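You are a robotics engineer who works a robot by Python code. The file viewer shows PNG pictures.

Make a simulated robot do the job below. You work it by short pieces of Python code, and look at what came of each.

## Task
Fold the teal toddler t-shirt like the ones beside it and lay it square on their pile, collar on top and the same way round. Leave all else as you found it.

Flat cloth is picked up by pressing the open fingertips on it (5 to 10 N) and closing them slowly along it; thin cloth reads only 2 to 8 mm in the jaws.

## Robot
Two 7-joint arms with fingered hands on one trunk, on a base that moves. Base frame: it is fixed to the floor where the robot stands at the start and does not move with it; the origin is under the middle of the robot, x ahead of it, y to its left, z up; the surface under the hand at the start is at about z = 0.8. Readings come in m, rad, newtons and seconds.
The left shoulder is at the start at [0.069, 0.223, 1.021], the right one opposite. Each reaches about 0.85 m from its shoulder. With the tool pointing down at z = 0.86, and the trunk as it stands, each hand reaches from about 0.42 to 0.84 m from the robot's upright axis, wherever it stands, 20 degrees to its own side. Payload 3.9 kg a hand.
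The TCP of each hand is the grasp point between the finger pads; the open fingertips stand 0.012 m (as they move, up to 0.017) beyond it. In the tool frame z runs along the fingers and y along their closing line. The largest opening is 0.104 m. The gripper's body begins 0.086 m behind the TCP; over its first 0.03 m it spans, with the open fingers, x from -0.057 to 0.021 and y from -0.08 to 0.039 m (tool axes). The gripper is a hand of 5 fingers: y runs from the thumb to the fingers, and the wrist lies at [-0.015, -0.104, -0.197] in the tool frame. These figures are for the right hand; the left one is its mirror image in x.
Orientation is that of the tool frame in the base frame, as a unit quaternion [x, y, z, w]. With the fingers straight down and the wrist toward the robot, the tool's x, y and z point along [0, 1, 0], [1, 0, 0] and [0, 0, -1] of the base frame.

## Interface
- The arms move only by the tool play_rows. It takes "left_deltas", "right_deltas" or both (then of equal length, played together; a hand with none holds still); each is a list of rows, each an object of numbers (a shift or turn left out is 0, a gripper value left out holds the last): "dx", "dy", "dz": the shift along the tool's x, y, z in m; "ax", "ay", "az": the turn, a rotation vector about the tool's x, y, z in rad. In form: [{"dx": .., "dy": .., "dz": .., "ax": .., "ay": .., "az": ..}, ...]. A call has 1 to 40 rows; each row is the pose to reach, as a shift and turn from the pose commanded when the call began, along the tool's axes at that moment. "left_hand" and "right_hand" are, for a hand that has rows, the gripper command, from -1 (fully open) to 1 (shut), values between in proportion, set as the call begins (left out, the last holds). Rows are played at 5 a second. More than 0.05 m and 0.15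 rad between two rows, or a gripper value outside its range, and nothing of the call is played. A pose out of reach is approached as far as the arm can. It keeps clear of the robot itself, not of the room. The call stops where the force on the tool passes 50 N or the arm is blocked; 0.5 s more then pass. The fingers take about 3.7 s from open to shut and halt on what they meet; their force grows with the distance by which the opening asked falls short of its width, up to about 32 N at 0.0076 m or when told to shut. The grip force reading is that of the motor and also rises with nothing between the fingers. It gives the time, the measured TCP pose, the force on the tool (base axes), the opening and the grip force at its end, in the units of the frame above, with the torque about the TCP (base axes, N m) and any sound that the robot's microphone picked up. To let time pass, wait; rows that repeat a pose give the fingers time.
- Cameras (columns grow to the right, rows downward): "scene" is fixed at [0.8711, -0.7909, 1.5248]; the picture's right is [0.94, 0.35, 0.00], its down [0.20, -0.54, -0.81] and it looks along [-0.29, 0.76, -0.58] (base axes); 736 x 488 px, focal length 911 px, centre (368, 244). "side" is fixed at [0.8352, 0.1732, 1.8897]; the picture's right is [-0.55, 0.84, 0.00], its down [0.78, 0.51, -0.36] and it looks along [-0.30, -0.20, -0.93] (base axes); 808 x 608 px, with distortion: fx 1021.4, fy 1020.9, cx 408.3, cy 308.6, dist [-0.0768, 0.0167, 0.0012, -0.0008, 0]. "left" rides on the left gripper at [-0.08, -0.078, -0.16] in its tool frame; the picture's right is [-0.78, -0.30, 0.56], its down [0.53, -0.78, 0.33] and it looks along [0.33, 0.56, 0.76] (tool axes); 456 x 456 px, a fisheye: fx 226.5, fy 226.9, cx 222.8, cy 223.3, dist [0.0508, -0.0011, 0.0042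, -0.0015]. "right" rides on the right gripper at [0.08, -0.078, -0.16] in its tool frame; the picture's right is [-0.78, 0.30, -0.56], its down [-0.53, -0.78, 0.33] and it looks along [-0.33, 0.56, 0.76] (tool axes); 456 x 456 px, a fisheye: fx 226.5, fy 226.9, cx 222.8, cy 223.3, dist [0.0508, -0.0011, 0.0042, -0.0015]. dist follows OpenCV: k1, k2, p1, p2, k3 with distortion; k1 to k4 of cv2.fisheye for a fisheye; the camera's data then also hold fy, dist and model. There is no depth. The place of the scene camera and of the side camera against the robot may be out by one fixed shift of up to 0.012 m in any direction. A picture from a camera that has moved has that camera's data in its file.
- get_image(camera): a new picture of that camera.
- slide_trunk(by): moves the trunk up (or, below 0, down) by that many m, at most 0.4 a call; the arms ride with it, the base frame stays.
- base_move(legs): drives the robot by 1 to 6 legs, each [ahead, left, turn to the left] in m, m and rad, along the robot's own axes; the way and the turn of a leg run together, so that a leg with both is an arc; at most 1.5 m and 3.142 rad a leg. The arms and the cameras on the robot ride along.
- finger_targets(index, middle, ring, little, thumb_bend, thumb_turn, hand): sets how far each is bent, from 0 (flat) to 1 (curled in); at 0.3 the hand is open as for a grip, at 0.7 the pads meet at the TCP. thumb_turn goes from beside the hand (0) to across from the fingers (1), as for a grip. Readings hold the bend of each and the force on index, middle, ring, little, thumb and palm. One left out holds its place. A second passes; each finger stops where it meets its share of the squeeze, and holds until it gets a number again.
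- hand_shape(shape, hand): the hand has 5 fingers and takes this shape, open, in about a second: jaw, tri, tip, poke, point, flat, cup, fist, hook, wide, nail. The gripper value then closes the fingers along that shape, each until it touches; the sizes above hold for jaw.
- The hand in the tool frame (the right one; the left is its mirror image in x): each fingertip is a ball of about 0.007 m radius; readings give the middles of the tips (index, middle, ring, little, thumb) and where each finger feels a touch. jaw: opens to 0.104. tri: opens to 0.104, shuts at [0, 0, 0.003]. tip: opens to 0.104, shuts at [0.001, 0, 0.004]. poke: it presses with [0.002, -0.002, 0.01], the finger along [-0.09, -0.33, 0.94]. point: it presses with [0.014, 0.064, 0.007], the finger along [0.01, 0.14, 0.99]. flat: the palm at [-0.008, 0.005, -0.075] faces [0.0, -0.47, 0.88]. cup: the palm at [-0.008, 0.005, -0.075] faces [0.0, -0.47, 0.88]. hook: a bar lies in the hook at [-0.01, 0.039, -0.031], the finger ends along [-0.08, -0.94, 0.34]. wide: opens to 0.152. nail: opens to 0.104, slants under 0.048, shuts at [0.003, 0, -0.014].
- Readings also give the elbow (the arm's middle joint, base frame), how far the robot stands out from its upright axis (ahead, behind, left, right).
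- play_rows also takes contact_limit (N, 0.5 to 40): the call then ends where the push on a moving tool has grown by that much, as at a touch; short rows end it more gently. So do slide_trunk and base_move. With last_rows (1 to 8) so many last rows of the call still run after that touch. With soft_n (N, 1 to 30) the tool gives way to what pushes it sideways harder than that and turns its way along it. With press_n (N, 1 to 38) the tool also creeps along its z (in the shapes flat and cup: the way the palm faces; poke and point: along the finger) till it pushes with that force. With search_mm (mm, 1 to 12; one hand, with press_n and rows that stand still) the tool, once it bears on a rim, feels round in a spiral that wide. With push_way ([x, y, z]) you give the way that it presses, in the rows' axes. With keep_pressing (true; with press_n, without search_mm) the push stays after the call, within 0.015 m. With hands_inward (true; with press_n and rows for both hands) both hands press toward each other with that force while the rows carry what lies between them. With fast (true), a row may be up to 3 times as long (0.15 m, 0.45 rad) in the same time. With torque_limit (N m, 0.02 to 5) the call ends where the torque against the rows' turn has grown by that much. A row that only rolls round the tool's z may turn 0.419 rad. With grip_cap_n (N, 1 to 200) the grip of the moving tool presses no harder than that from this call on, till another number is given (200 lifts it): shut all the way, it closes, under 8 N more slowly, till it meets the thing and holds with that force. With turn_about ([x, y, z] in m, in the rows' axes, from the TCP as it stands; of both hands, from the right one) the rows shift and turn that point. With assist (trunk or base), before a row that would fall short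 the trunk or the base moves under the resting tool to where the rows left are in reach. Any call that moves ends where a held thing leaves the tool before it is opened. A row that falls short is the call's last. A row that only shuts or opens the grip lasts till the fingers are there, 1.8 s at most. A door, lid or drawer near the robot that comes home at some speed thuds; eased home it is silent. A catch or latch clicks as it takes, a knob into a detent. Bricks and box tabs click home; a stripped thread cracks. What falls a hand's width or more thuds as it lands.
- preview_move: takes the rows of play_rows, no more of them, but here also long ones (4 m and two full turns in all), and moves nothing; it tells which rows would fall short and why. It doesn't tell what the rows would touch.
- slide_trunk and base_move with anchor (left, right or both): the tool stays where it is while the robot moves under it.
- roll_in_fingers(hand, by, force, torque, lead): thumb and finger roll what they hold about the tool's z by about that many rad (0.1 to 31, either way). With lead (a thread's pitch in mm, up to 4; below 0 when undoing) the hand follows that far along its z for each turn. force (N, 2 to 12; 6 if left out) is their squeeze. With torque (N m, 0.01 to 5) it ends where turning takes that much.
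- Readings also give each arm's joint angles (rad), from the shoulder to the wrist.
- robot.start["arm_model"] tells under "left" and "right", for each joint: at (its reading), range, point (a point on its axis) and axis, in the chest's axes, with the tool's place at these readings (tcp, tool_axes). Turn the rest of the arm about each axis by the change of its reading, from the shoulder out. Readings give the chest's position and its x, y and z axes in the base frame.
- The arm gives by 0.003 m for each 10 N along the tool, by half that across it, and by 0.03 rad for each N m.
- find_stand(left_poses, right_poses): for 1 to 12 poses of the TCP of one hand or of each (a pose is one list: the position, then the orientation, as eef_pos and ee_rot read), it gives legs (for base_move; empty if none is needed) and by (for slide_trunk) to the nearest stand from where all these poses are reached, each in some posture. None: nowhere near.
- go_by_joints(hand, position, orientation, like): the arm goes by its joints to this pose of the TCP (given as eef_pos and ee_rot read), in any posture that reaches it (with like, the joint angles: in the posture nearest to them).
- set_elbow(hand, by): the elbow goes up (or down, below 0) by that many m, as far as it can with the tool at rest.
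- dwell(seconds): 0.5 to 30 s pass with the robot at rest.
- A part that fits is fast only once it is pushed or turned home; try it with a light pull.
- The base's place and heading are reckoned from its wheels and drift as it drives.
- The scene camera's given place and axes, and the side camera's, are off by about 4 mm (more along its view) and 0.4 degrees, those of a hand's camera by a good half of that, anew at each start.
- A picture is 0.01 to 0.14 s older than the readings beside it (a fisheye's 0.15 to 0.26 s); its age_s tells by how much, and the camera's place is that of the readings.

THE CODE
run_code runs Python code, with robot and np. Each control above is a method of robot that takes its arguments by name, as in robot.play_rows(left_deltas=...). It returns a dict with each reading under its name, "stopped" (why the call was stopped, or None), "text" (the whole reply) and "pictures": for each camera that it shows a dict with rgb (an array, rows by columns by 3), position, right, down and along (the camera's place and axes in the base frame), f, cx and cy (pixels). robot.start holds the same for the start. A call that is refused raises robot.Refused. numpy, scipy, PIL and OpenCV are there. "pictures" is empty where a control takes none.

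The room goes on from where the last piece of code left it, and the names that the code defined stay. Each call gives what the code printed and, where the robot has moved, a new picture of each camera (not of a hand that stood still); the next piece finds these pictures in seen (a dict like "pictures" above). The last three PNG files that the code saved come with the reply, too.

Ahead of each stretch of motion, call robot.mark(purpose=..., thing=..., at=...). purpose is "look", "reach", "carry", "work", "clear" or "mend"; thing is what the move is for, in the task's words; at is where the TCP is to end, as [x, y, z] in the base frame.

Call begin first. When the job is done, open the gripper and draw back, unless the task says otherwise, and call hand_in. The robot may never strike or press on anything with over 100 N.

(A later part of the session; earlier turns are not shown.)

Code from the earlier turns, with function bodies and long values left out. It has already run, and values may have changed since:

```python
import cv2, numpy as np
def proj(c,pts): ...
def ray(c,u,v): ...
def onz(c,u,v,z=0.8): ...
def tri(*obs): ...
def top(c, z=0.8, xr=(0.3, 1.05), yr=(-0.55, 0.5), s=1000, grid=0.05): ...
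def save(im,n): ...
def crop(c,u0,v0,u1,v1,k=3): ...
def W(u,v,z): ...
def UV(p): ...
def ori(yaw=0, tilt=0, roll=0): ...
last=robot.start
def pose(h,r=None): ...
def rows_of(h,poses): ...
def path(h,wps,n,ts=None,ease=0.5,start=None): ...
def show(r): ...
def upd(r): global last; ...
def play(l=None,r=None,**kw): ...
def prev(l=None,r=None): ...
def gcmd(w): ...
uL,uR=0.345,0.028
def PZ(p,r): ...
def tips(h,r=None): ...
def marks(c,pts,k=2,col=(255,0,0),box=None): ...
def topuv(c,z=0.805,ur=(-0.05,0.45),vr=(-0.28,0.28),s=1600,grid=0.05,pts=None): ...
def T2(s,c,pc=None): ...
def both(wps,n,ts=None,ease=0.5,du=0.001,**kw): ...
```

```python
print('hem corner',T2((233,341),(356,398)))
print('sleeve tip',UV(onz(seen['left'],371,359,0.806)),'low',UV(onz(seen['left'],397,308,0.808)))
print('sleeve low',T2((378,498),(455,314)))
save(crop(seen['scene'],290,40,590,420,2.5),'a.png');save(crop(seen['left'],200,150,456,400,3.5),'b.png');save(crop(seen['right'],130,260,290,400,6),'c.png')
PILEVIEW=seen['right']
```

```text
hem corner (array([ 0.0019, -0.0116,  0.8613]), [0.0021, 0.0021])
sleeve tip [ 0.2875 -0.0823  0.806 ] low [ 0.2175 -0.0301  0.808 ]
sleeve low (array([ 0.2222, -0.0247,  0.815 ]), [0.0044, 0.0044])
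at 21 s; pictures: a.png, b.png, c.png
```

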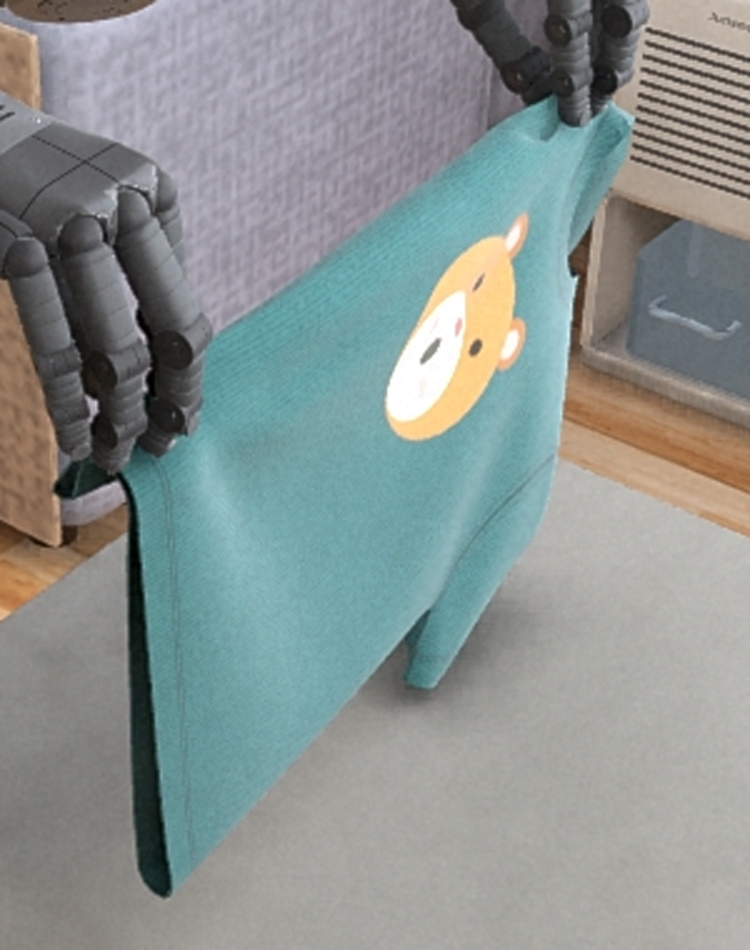

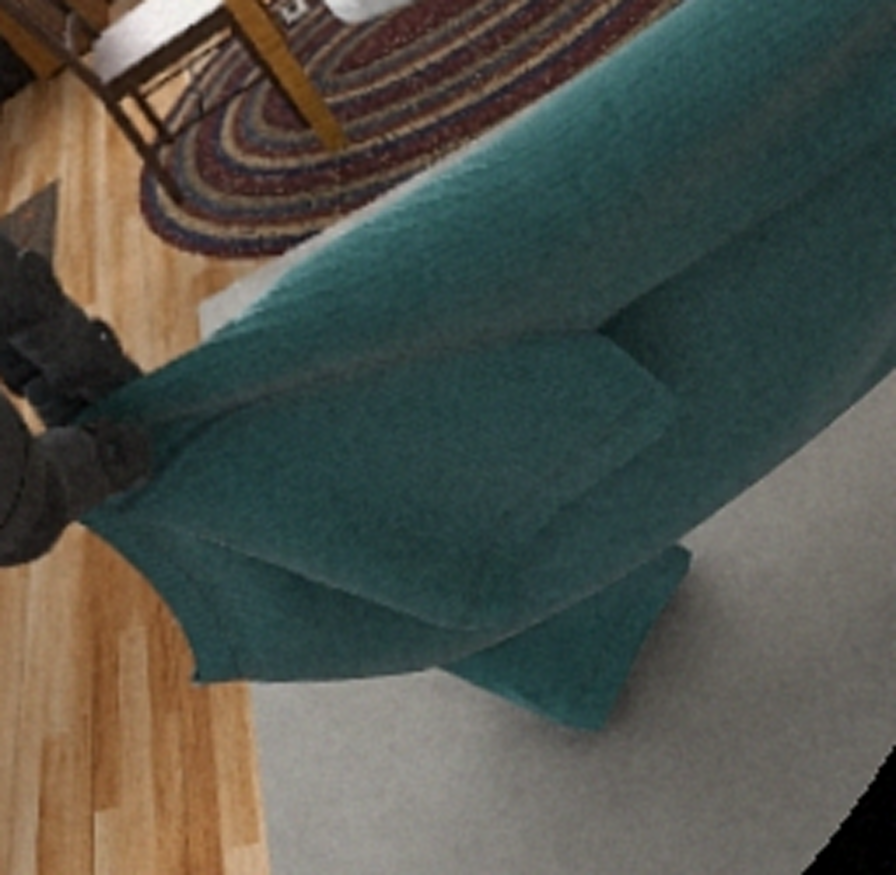

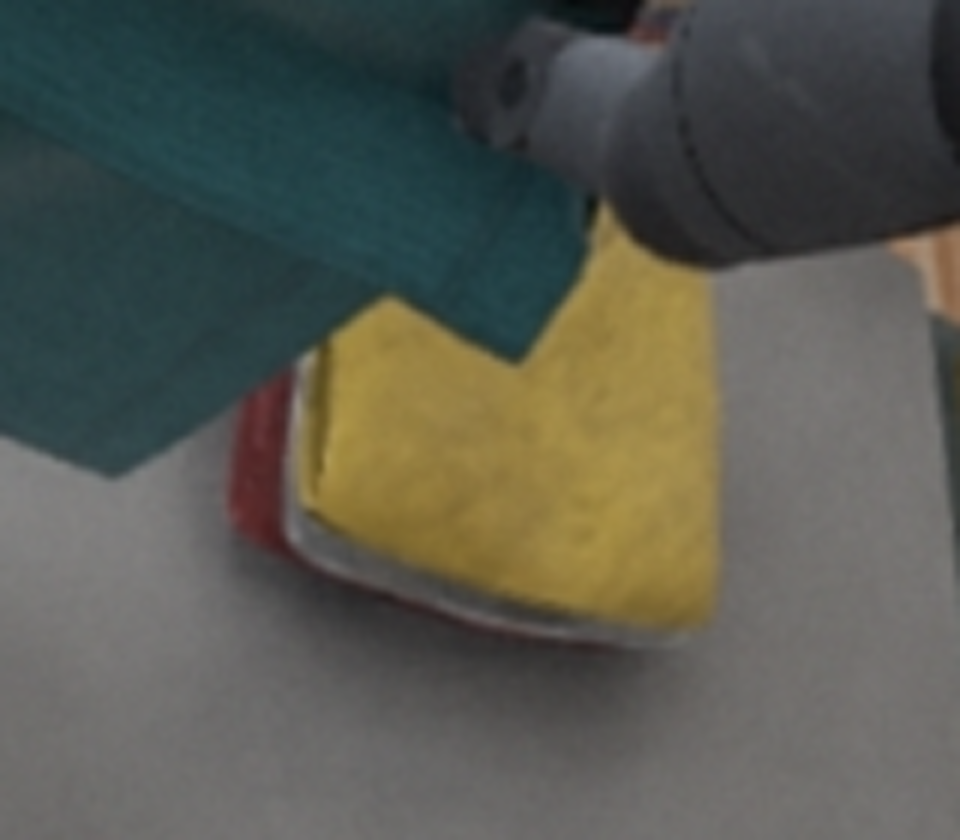

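```python
r=play(*both([(-0.005,1.035,25),(0.03,1.005,25),(0.07,0.977,25),(0.10,0.935,25)],14))
```

```text
t 25.2 stopped None
left uvz [0.3469 0.1011 0.935 ] F [0.1, -0.6, -0.5] open 0.0 grip 32.2 ff [0.0, 0.0, 0.1, 0.0, 0.0, 0.1] q [1.637, 0.262, -0.955, 0.834, 0.834, -0.819, 0.237]
right uvz [0.0266 0.1005 0.9354] F [-0.2, 1.2, 0.0] open 0.0 grip 31.9 ff [0.0, 0.0, 0.0, 0.0, 0.0, 0.0] q [2.005, 0.531, -1.766, 1.424, 0.712, -1.169, 1.408]
at 25 s; pictures: scene, right, left, side
```

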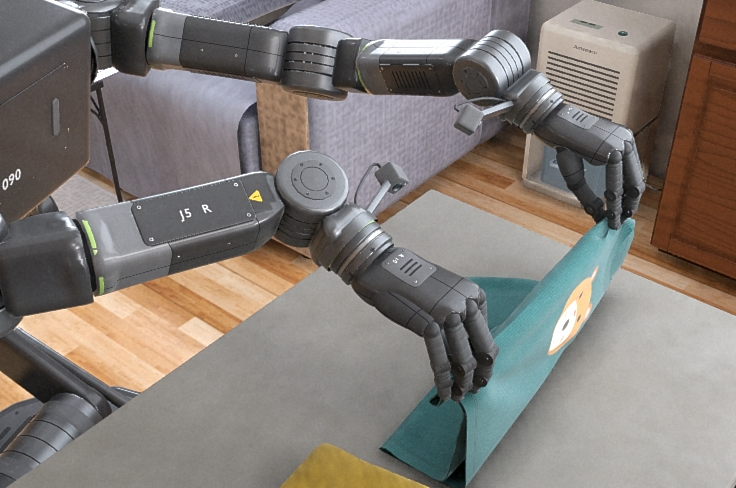

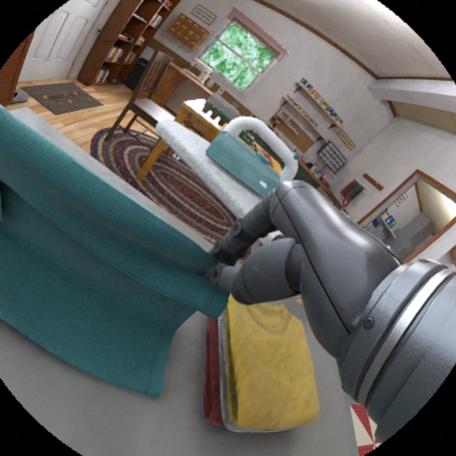

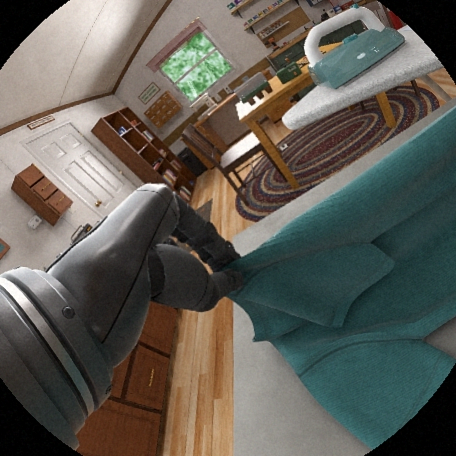

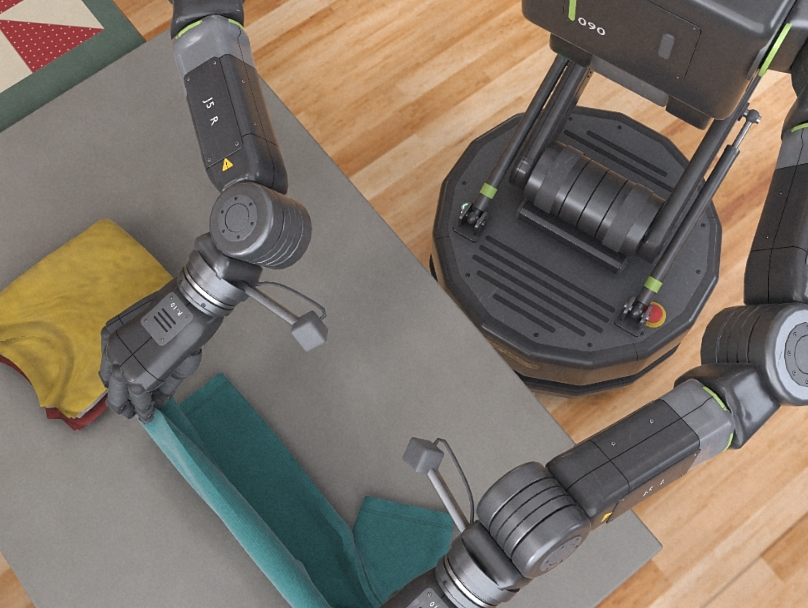

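```python
def cal(c):
    c=dict(c);c['position']=np.array(c['position'])-np.array([0.002,0,0.006]);return c
print('hem corner',T2((221,373),(380,448)))
for n,uv in dict(hem=(221,373),armpit=(353,530),low=(366,496),tip=(449,513)).items(): print(n,UV(onz(cal(seen['side']),*uv,0.806)))
print('left cam armpit',UV(onz(seen['left'],424,337,0.806)),'right cam hem',UV(onz(seen['right'],158,397,0.806)))
save(np.hstack([topuv(cal(seen['side'])),topuv(cal(seen['scene']))]),'a.png');save(crop(seen['scene'],360,200,660,488,3.3),'b.png')
```

```text
hem corner (array([0.0022, 0.0171, 0.8068]), [0.0011, 0.0011])
hem [0.0024 0.0181 0.806 ]
armpit [0.2306 0.0202 0.806 ]
low [ 0.2124 -0.0134  0.806 ]
tip [ 0.284  -0.0671  0.806 ]
left cam armpit [0.2279 0.0159 0.806 ] right cam hem [0.0011 0.0149 0.806 ]
at 25 s; pictures: a.png, b.png
```

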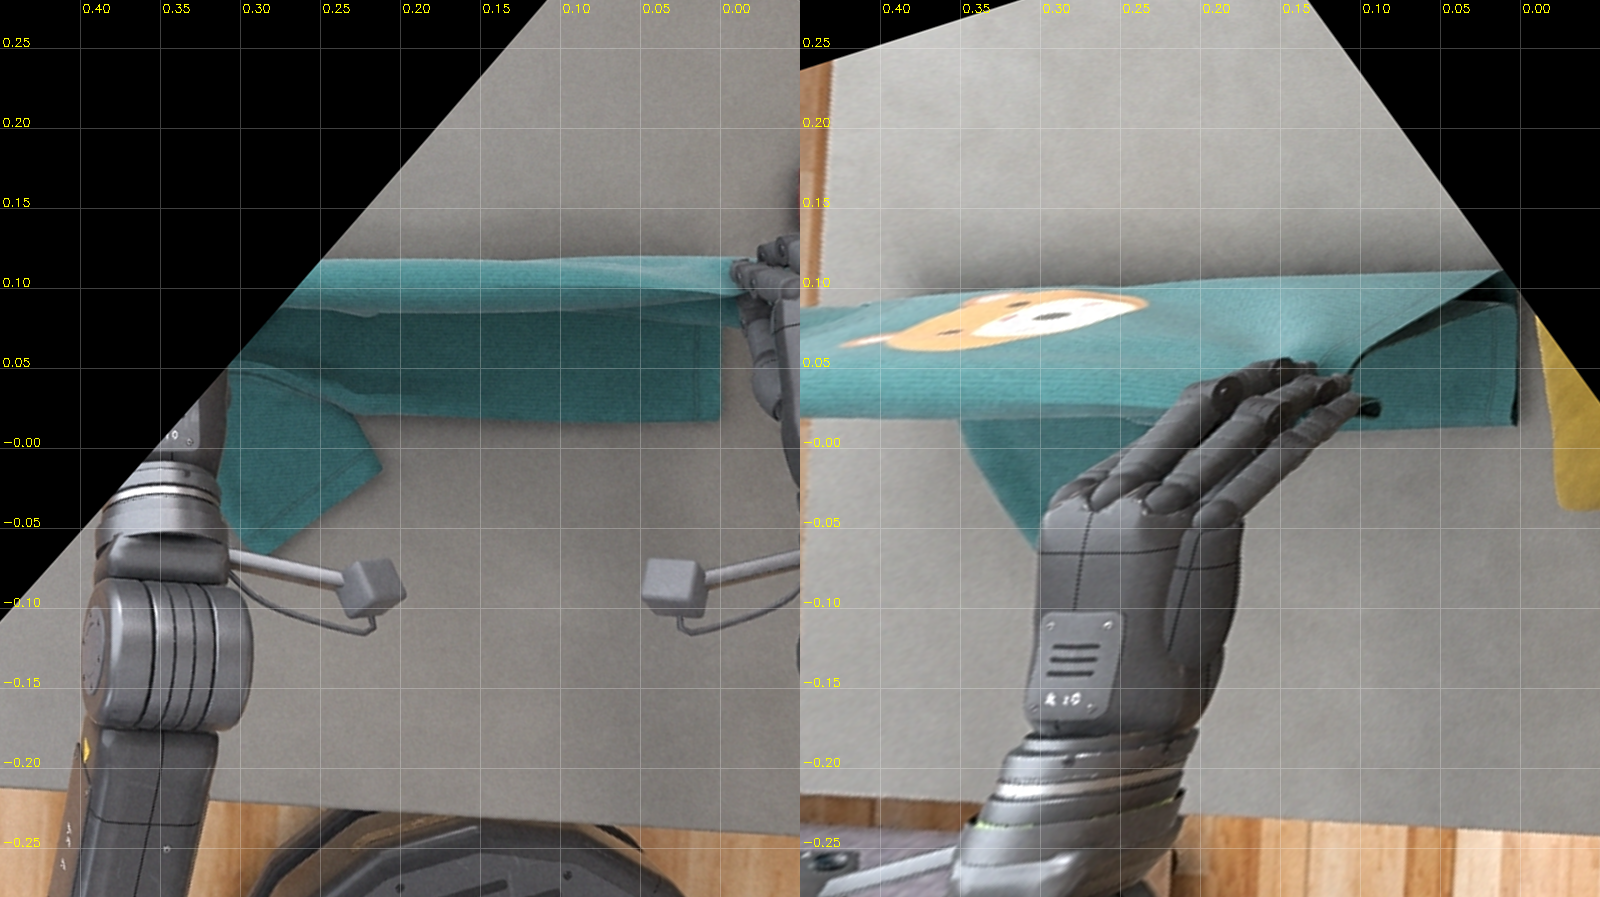

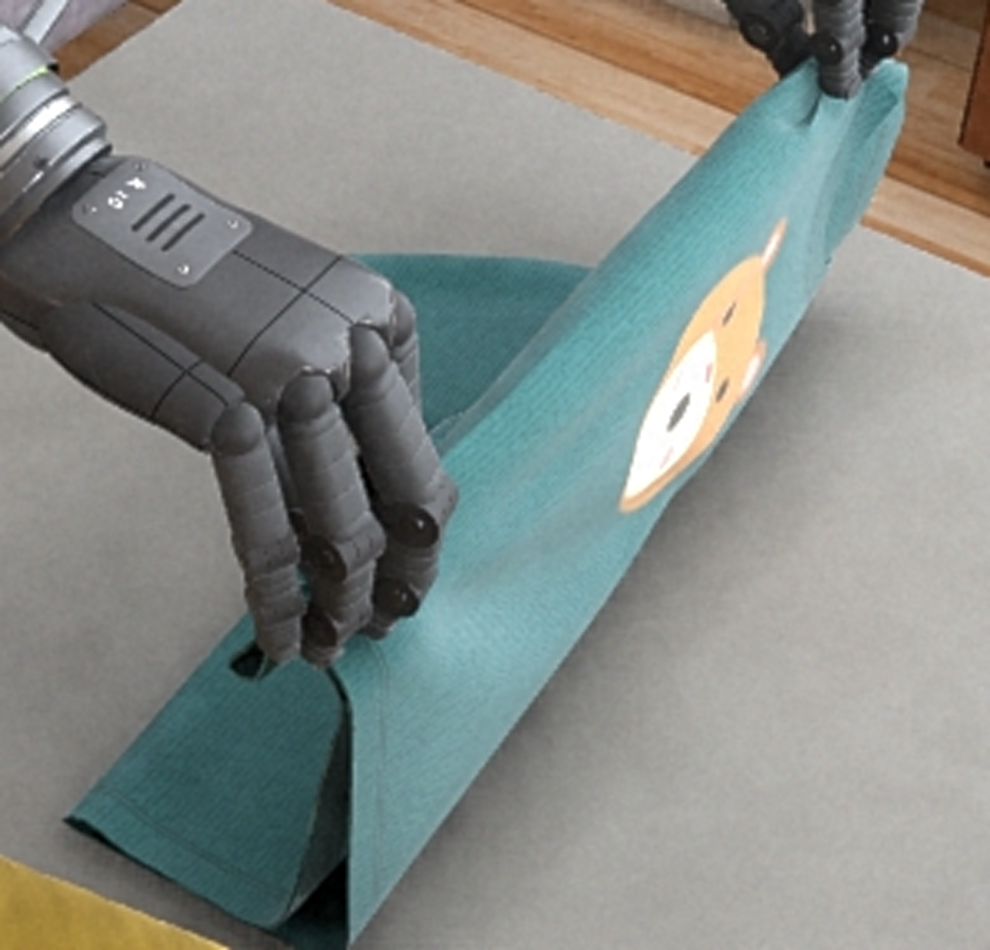

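```python
p,e=tri((seen['right'],217,319),(cal(seen['scene']),432,401));pp,q=pose('right');print(UV(p),e,q.inv().apply(p-pp).round(4))
p,e=tri((seen['left'],342,325),(cal(seen['side']),330,596));print(UV(p),e)
save(np.hstack([crop(seen['scene'],410,360,500,440,8),crop(seen['right'],170,250,260,330,8)]),'a.png')
save(crop(seen['side'],100,350,380,608,3.5),'b.png')
prev(*both([(0.07,0.915,33),(0.02,0.88,45),(-0.02,0.845,55),(-0.06,0.832,55)],12))
```

```text
[0.0045 0.0715 0.9049] [0.0012, 0.0012] [-0.0222 -0.0392  0.0153]
[0.2807 0.0743 0.8104] [0.0156, 0.0156]
every row is in reach
left fingertips at the last pose, as now bent (base frame): [[0.678, 0.158, 0.832], [0.683, 0.173, 0.832], [0.682, 0.191, 0.831], [0.677, 0.208, 0.84], [0.671, 0.165, 0.82]]
right fingertips at the last pose, as now bent (base frame): [[0.598, -0.139, 0.832], [0.595, -0.151, 0.832], [0.584, -0.169, 0.831], [0.57, -0.181, 0.839], [0.588, -0.141, 0.822]]
at 26 s; pictures: scene, side, a.png, b.png
```

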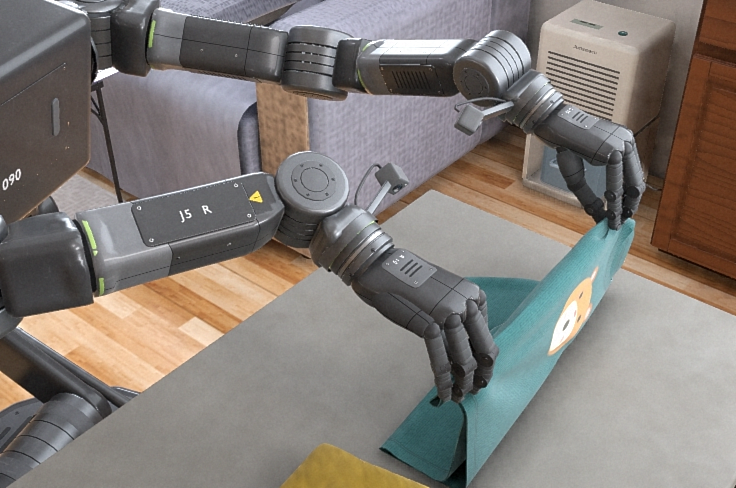

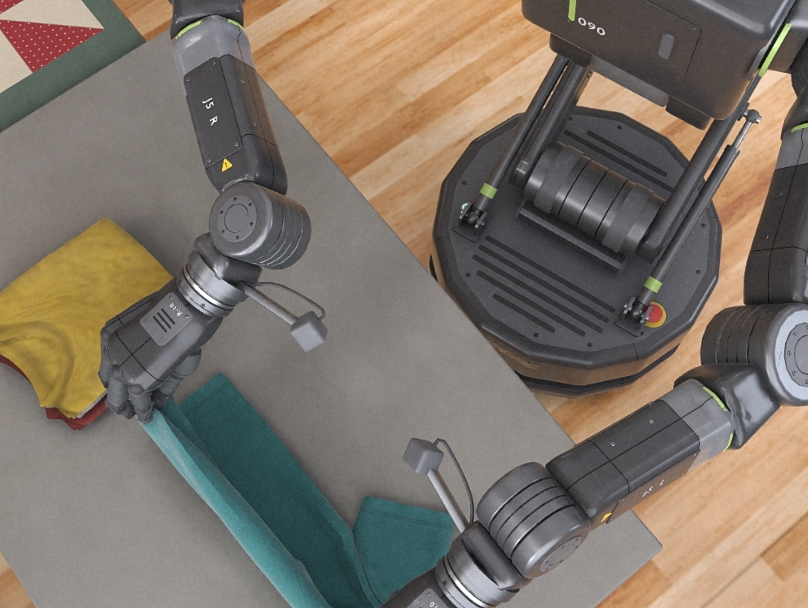

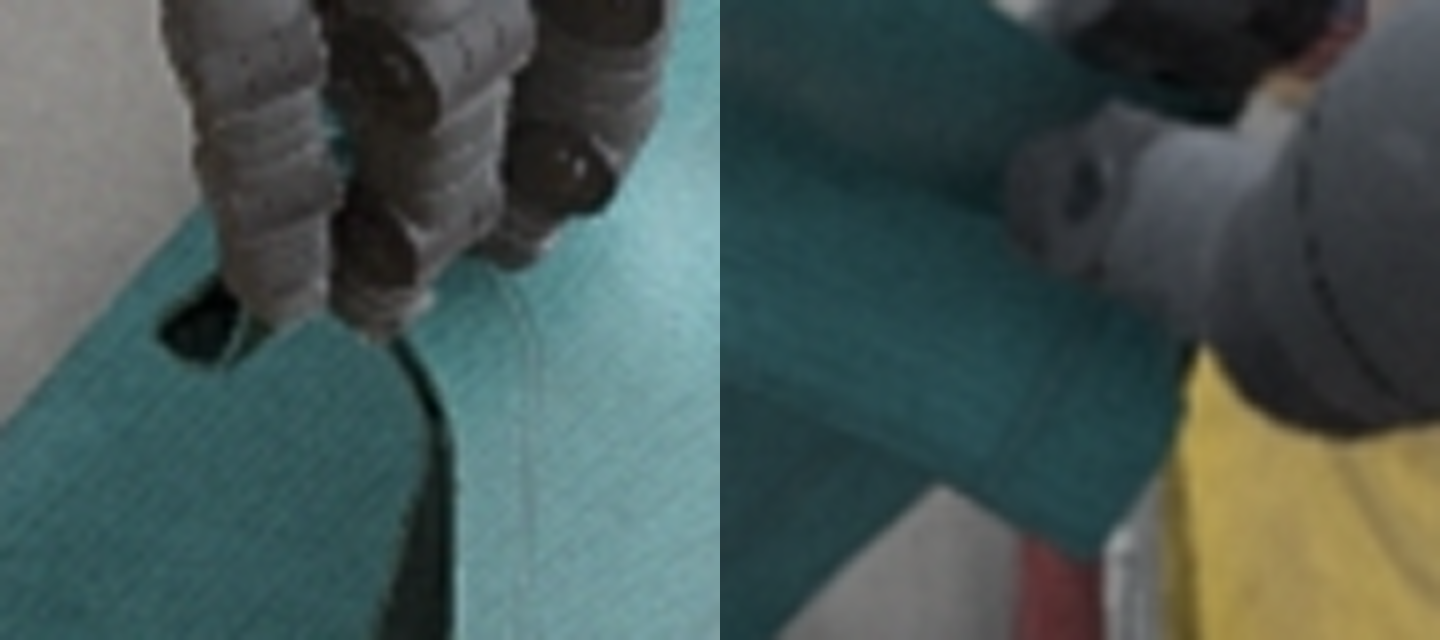

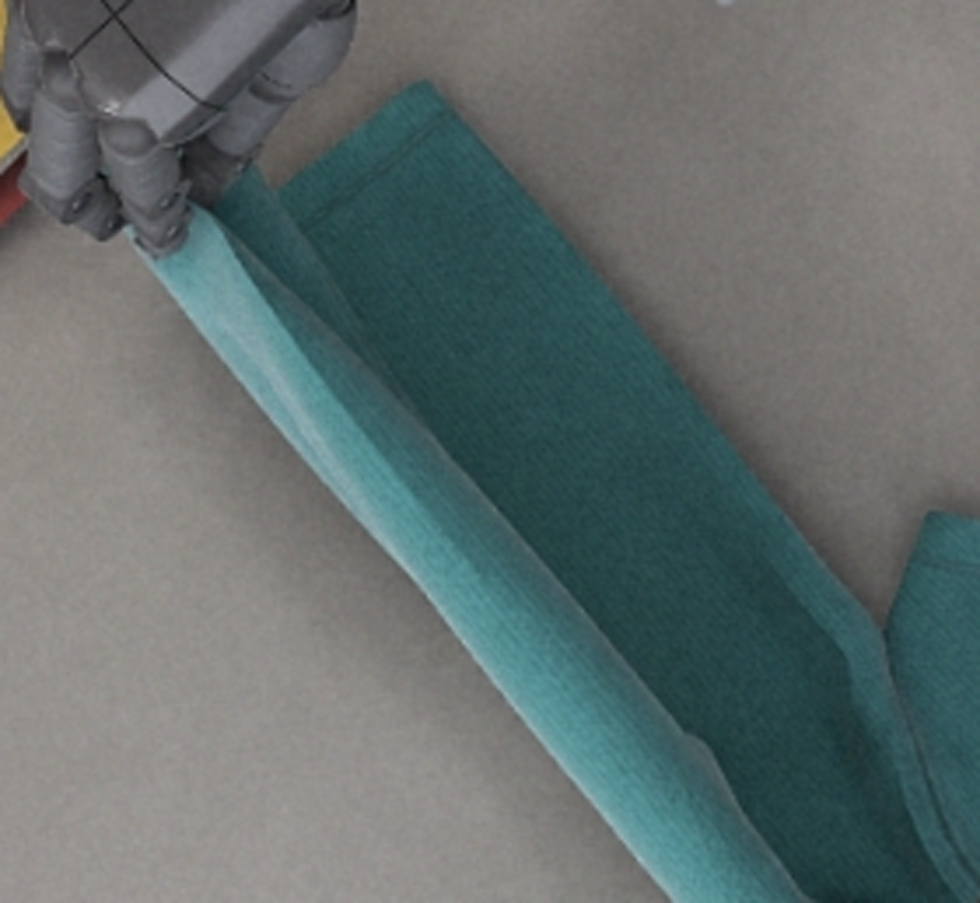

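```python
robot.mark(purpose="work",thing="teal t-shirt: lay the front over the far side, near side tucked under",at=W(uL,-0.055,0.828).tolist())
r=play(*both([(0.062,0.922,35),(0.027,0.888,48),(0.0,0.852,57)],13))
```

```text
t 28.6 stopped None
left uvz [ 0.3471 -0.0012  0.8517] F [1.0, -0.6, -1.5] open 0.0 grip 32.5 ff [0.0, 0.1, 0.0, 0.0, 0.1, 0.0] q [0.86, 0.478, -0.588, 1.569, -0.126, -0.353, 0.808]
right uvz [ 2.730e-02 -3.000e-04  8.515e-01] F [-0.4, 1.5, -0.1] open 0.0 grip 32.3 ff [0.0, 0.0, 0.0, 0.1, 0.0, 0.0] q [1.758, 0.545, -2.039, 1.887, -0.206, -1.681, 2.014]
at 29 s; pictures: scene, right, left, side
```

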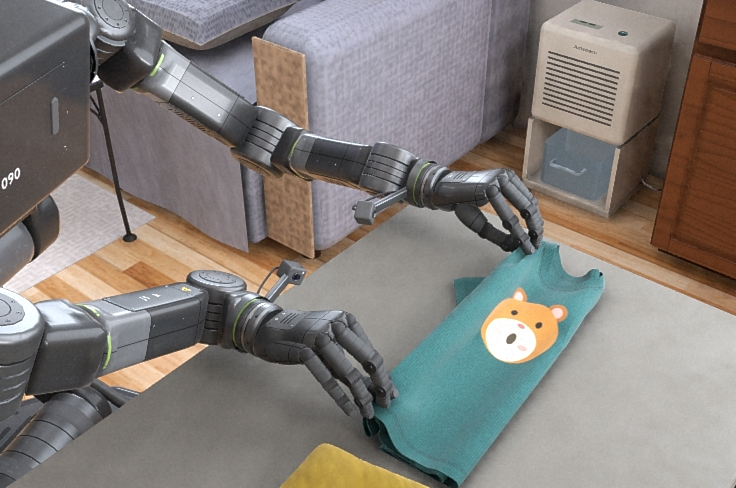

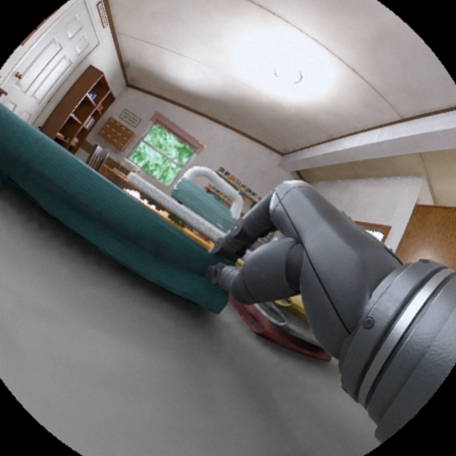

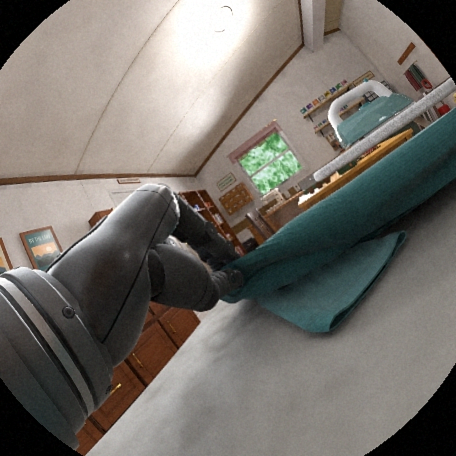

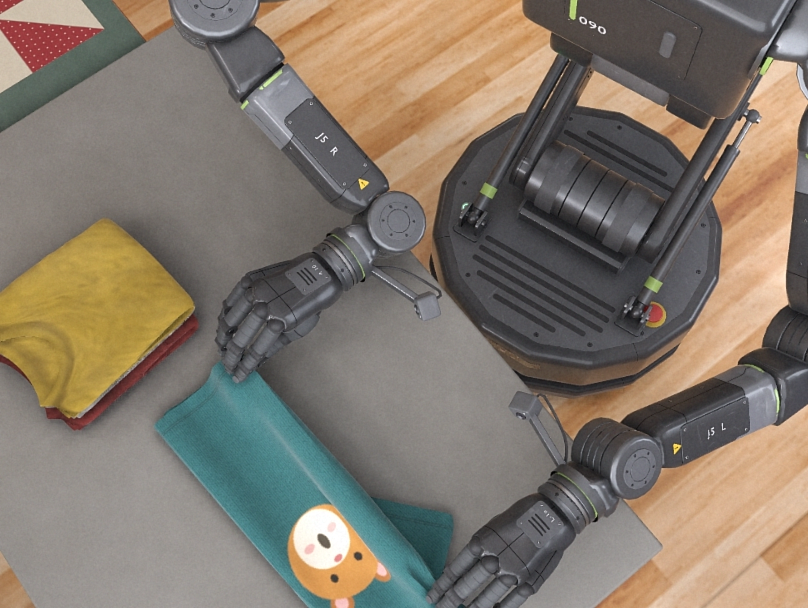

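```python
save(np.hstack([crop(seen['scene'],340,388,480,488,6),crop(seen['right'],130,240,270,340,6)]),'a.png')
save(np.hstack([topuv(cal(seen['side']),z=0.815,vr=(-0.15,0.2)),topuv(cal(seen['scene']),z=0.815,vr=(-0.15,0.2))]),'b.png')
save(crop(seen['left'],190,130,456,350,4),'c.png')
p,e=tri((seen['right'],219,313),(cal(seen['scene']),367,434));pp,q=pose('right');print(UV(p),e,q.inv().apply(p-pp).round(4))
print(last['left_elbow'],last['right_elbow'])
```

```text
[ 0.0032 -0.0027  0.8138] [0.0012, 0.0012] [-0.0241 -0.033   0.0184]
[0.262, 0.364, 0.797] [0.358, -0.377, 1.007]
at 29 s; pictures: a.png, b.png, c.png
```

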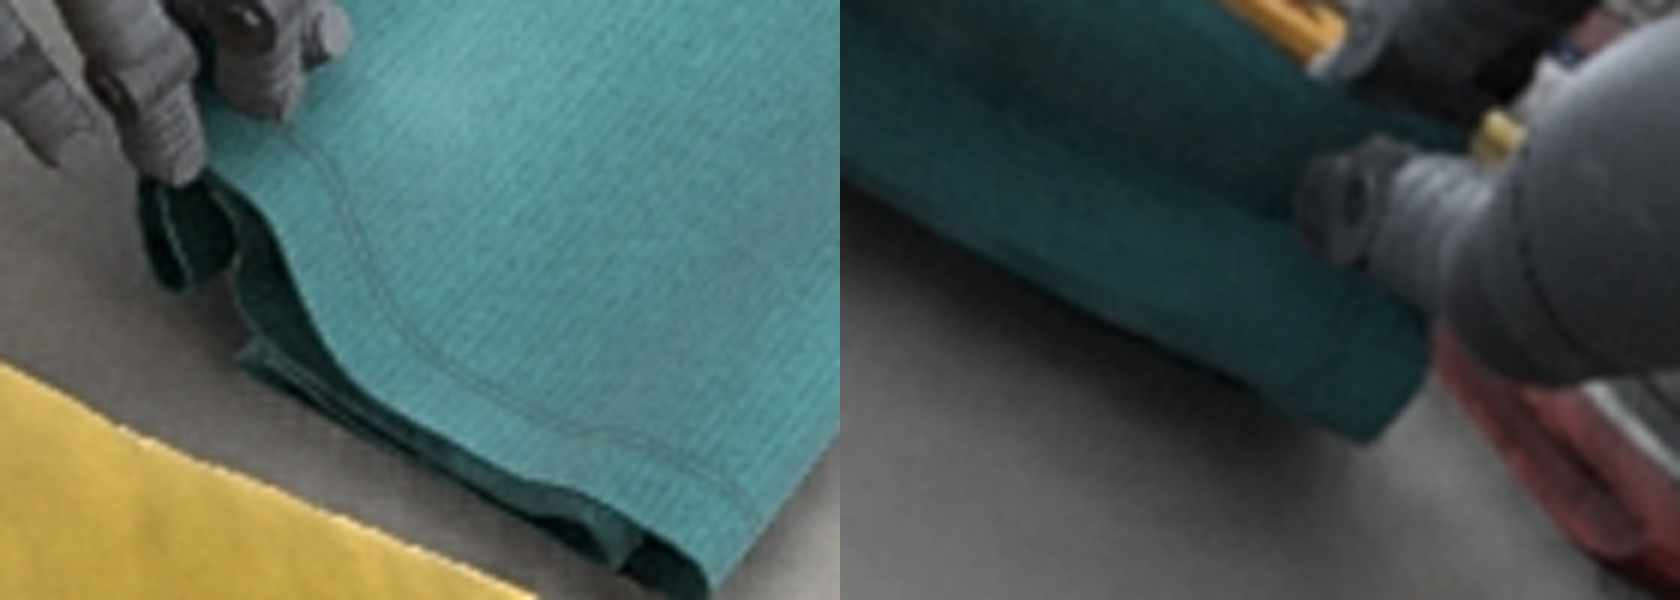

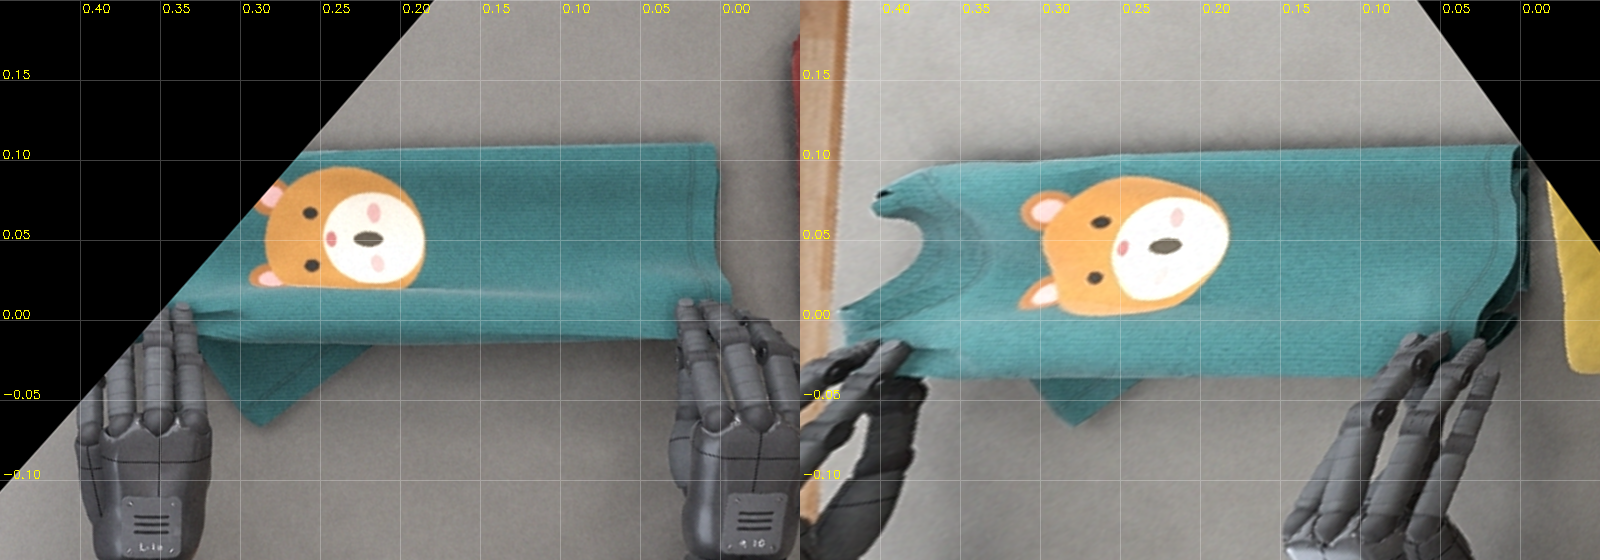

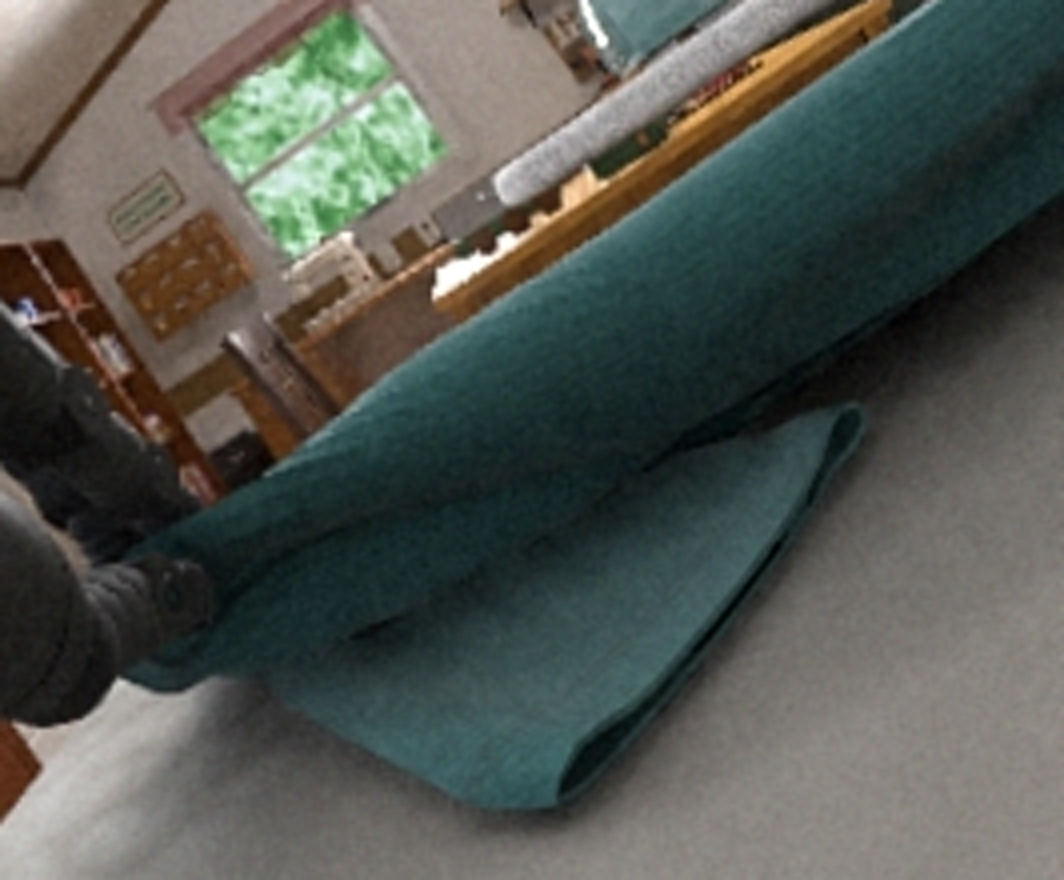

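```python
l=path('left',[(W(uL+0.002,-0.013,0.840),ori(0,57)),(W(uL+0.002,-0.032,0.834),ori(0,56)),(W(uL+0.002,-0.052,0.829),ori(0,53))],10)
r_=path('right',[(W(uR-0.002,-0.012,0.839),ori(0,57)),(W(uR-0.002,-0.03,0.833),ori(0,56)),(W(uR-0.002,-0.048,0.828),ori(0,53))],10)
r=play(l,r_,contact_limit=6)
```

```text
t 31.7 stopped None
left uvz [ 0.3465 -0.0512  0.8293] F [0.9, -0.7, -1.2] open 0.0 grip 32.1 ff [0.1, 0.1, 0.0, 0.0, 0.1, 0.0] q [0.747, 0.585, -0.588, 1.763, -0.117, -0.464, 0.853]
right uvz [ 0.0257 -0.0475  0.8279] F [-0.2, 1.4, -0.1] open 0.0 grip 31.7 ff [0.0, 0.0, 0.0, 0.0, 0.0, 0.0] q [1.73, 0.539, -2.056, 2.018, -0.178, -1.799, 2.019]
at 32 s; pictures: scene, right, left, side
```

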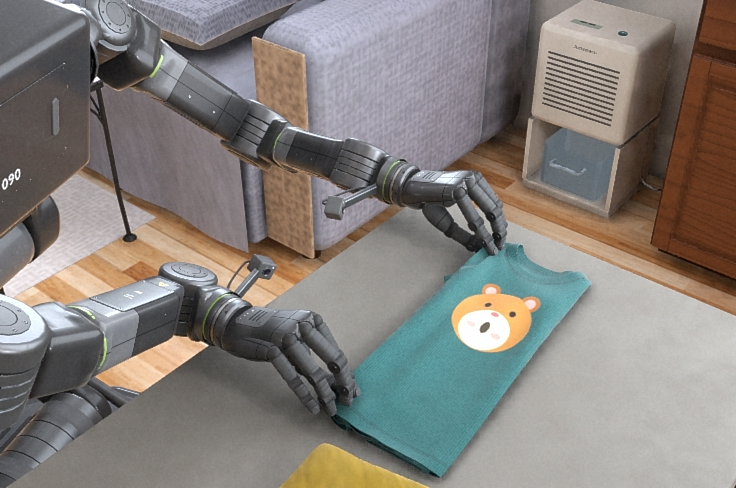

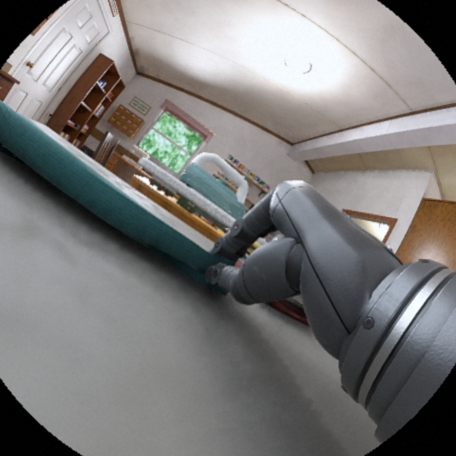

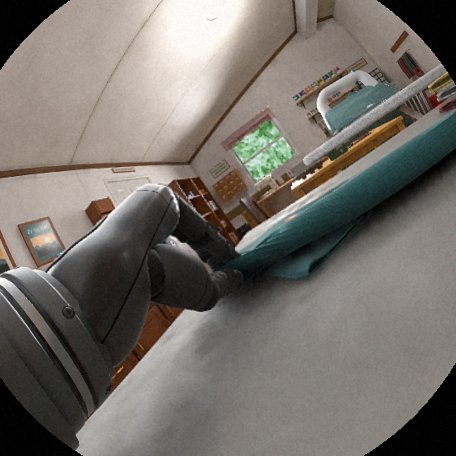

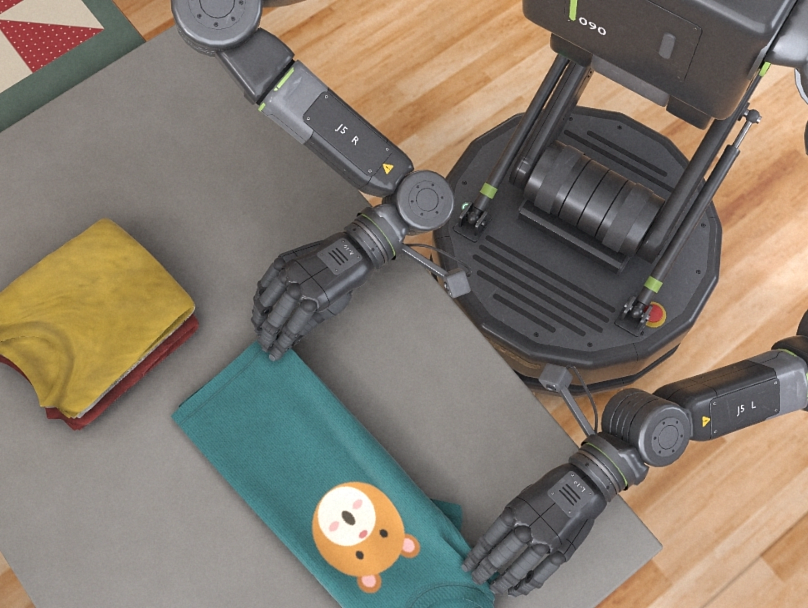

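```python
save(np.hstack([crop(seen['scene'],320,388,460,488,6),crop(seen['right'],130,220,270,320,6)]),'a.png')
save(np.vstack([topuv(cal(seen['side']),z=0.817,vr=(-0.12,0.13),s=2200,grid=0.02),topuv(cal(seen['scene']),z=0.817,vr=(-0.12,0.13),s=2200,grid=0.02)]),'b.png')
save(crop(seen['left'],190,130,456,320,4),'c.png')
```

```text
at 32 s; pictures: a.png, b.png, c.png
```

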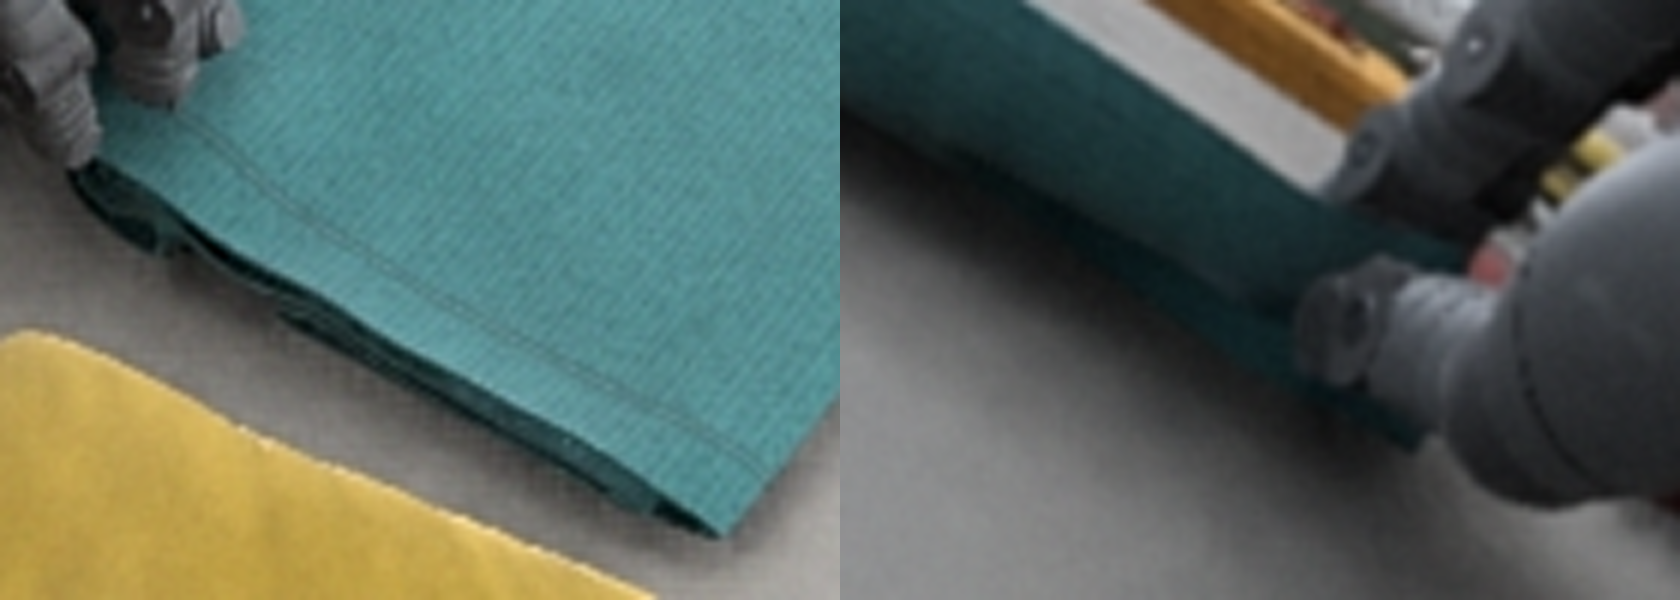

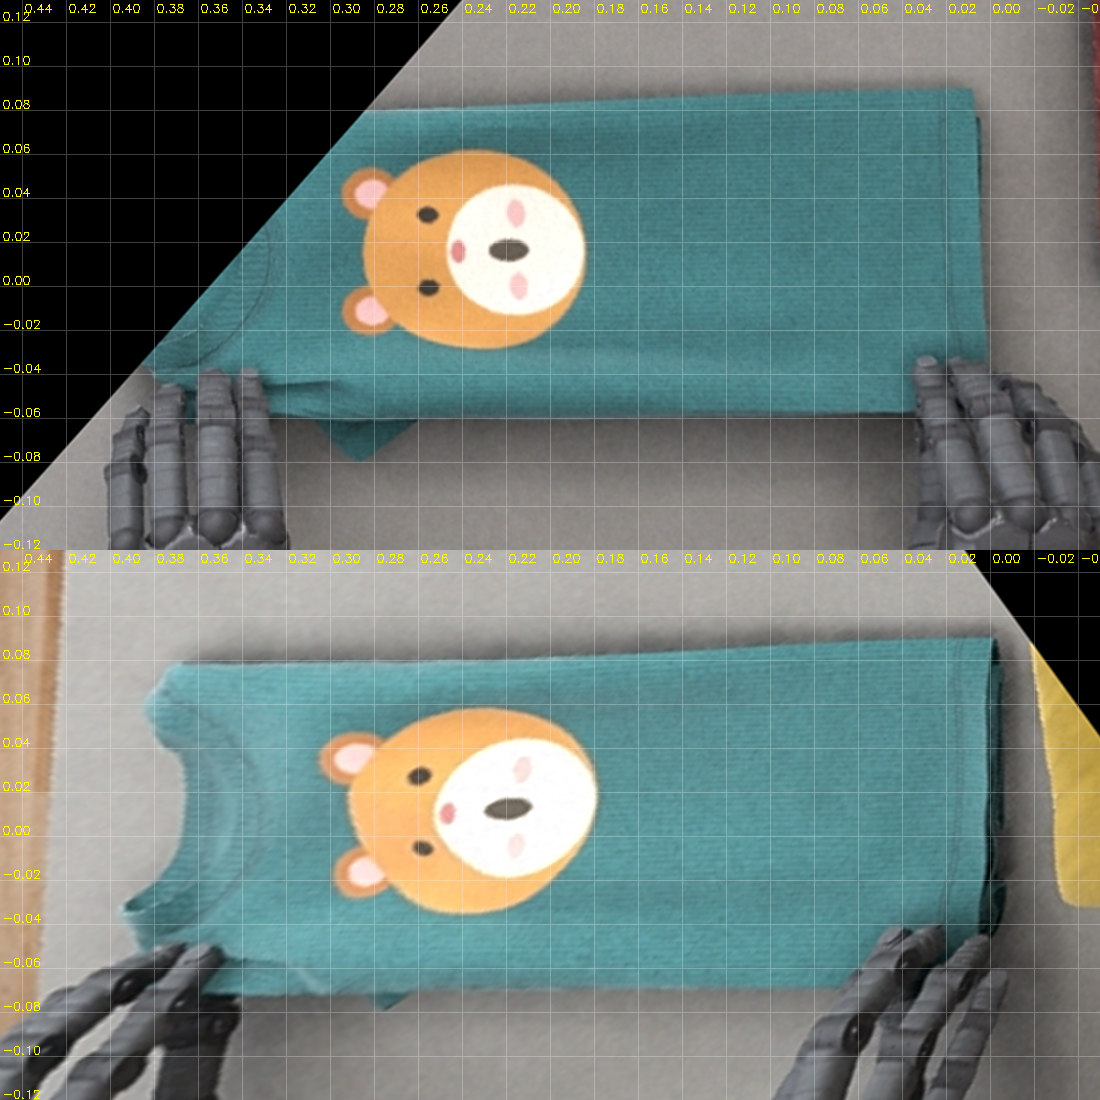

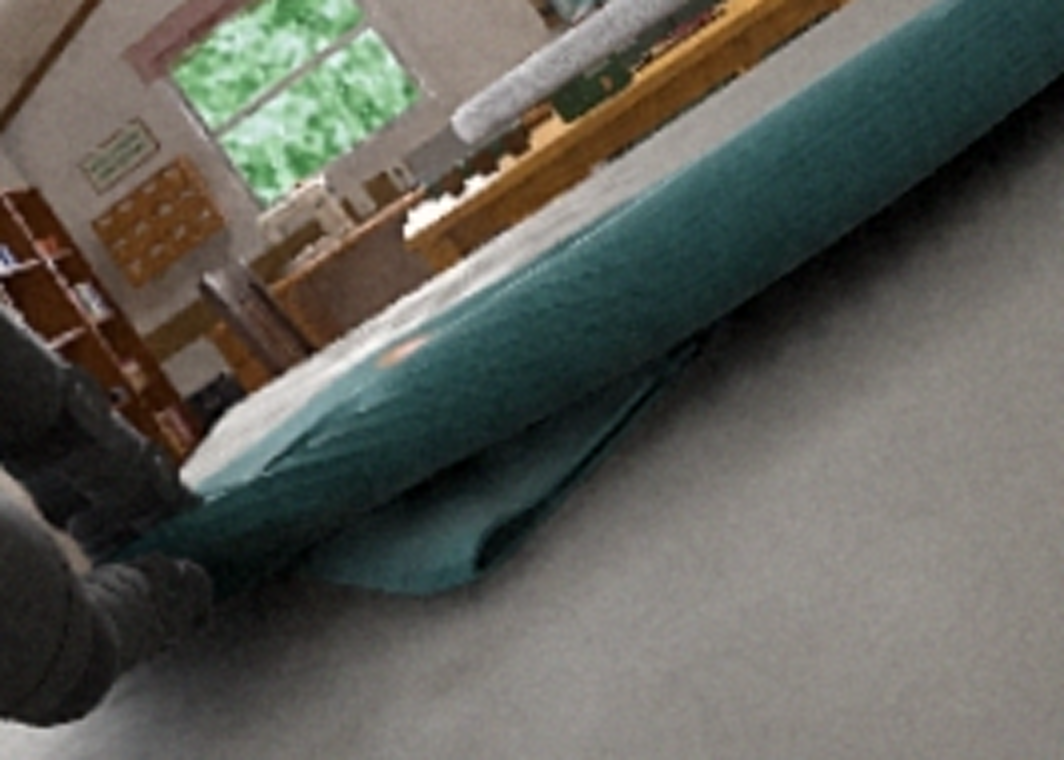

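```python
robot.mark(purpose="mend",thing="teal t-shirt: widen the fold to the pile's width",at=W(uL,-0.085,0.829).tolist())
l=path('left',[(W(uL+0.002,-0.040,0.858),ori(0,54)),(W(uL+0.002,-0.040,0.890),ori(0,55))],8)
r_=path('right',[(W(uR-0.002,-0.032,0.856),ori(0,54)),(W(uR-0.002,-0.026,0.886),ori(0,55))],8)
r=play(l,r_)
```

```text
t 33.9 stopped None
left uvz [ 0.3471 -0.0407  0.8896] F [0.9, -0.8, -1.8] open 0.0 grip 32.4 ff [0.0, 0.1, 0.0, 0.1, 0.0, 0.1] q [0.88, 0.611, -0.618, 1.792, -0.007, -0.548, 0.822]
right uvz [ 0.0267 -0.026   0.8863] F [-0.3, 1.6, -0.4] open 0.0 grip 32.2 ff [0.0, 0.1, 0.0, 0.0, 0.1, 0.0] q [1.827, 0.574, -1.986, 2.023, -0.108, -1.742, 1.937]
at 34 s; pictures: scene, right, left, side
```

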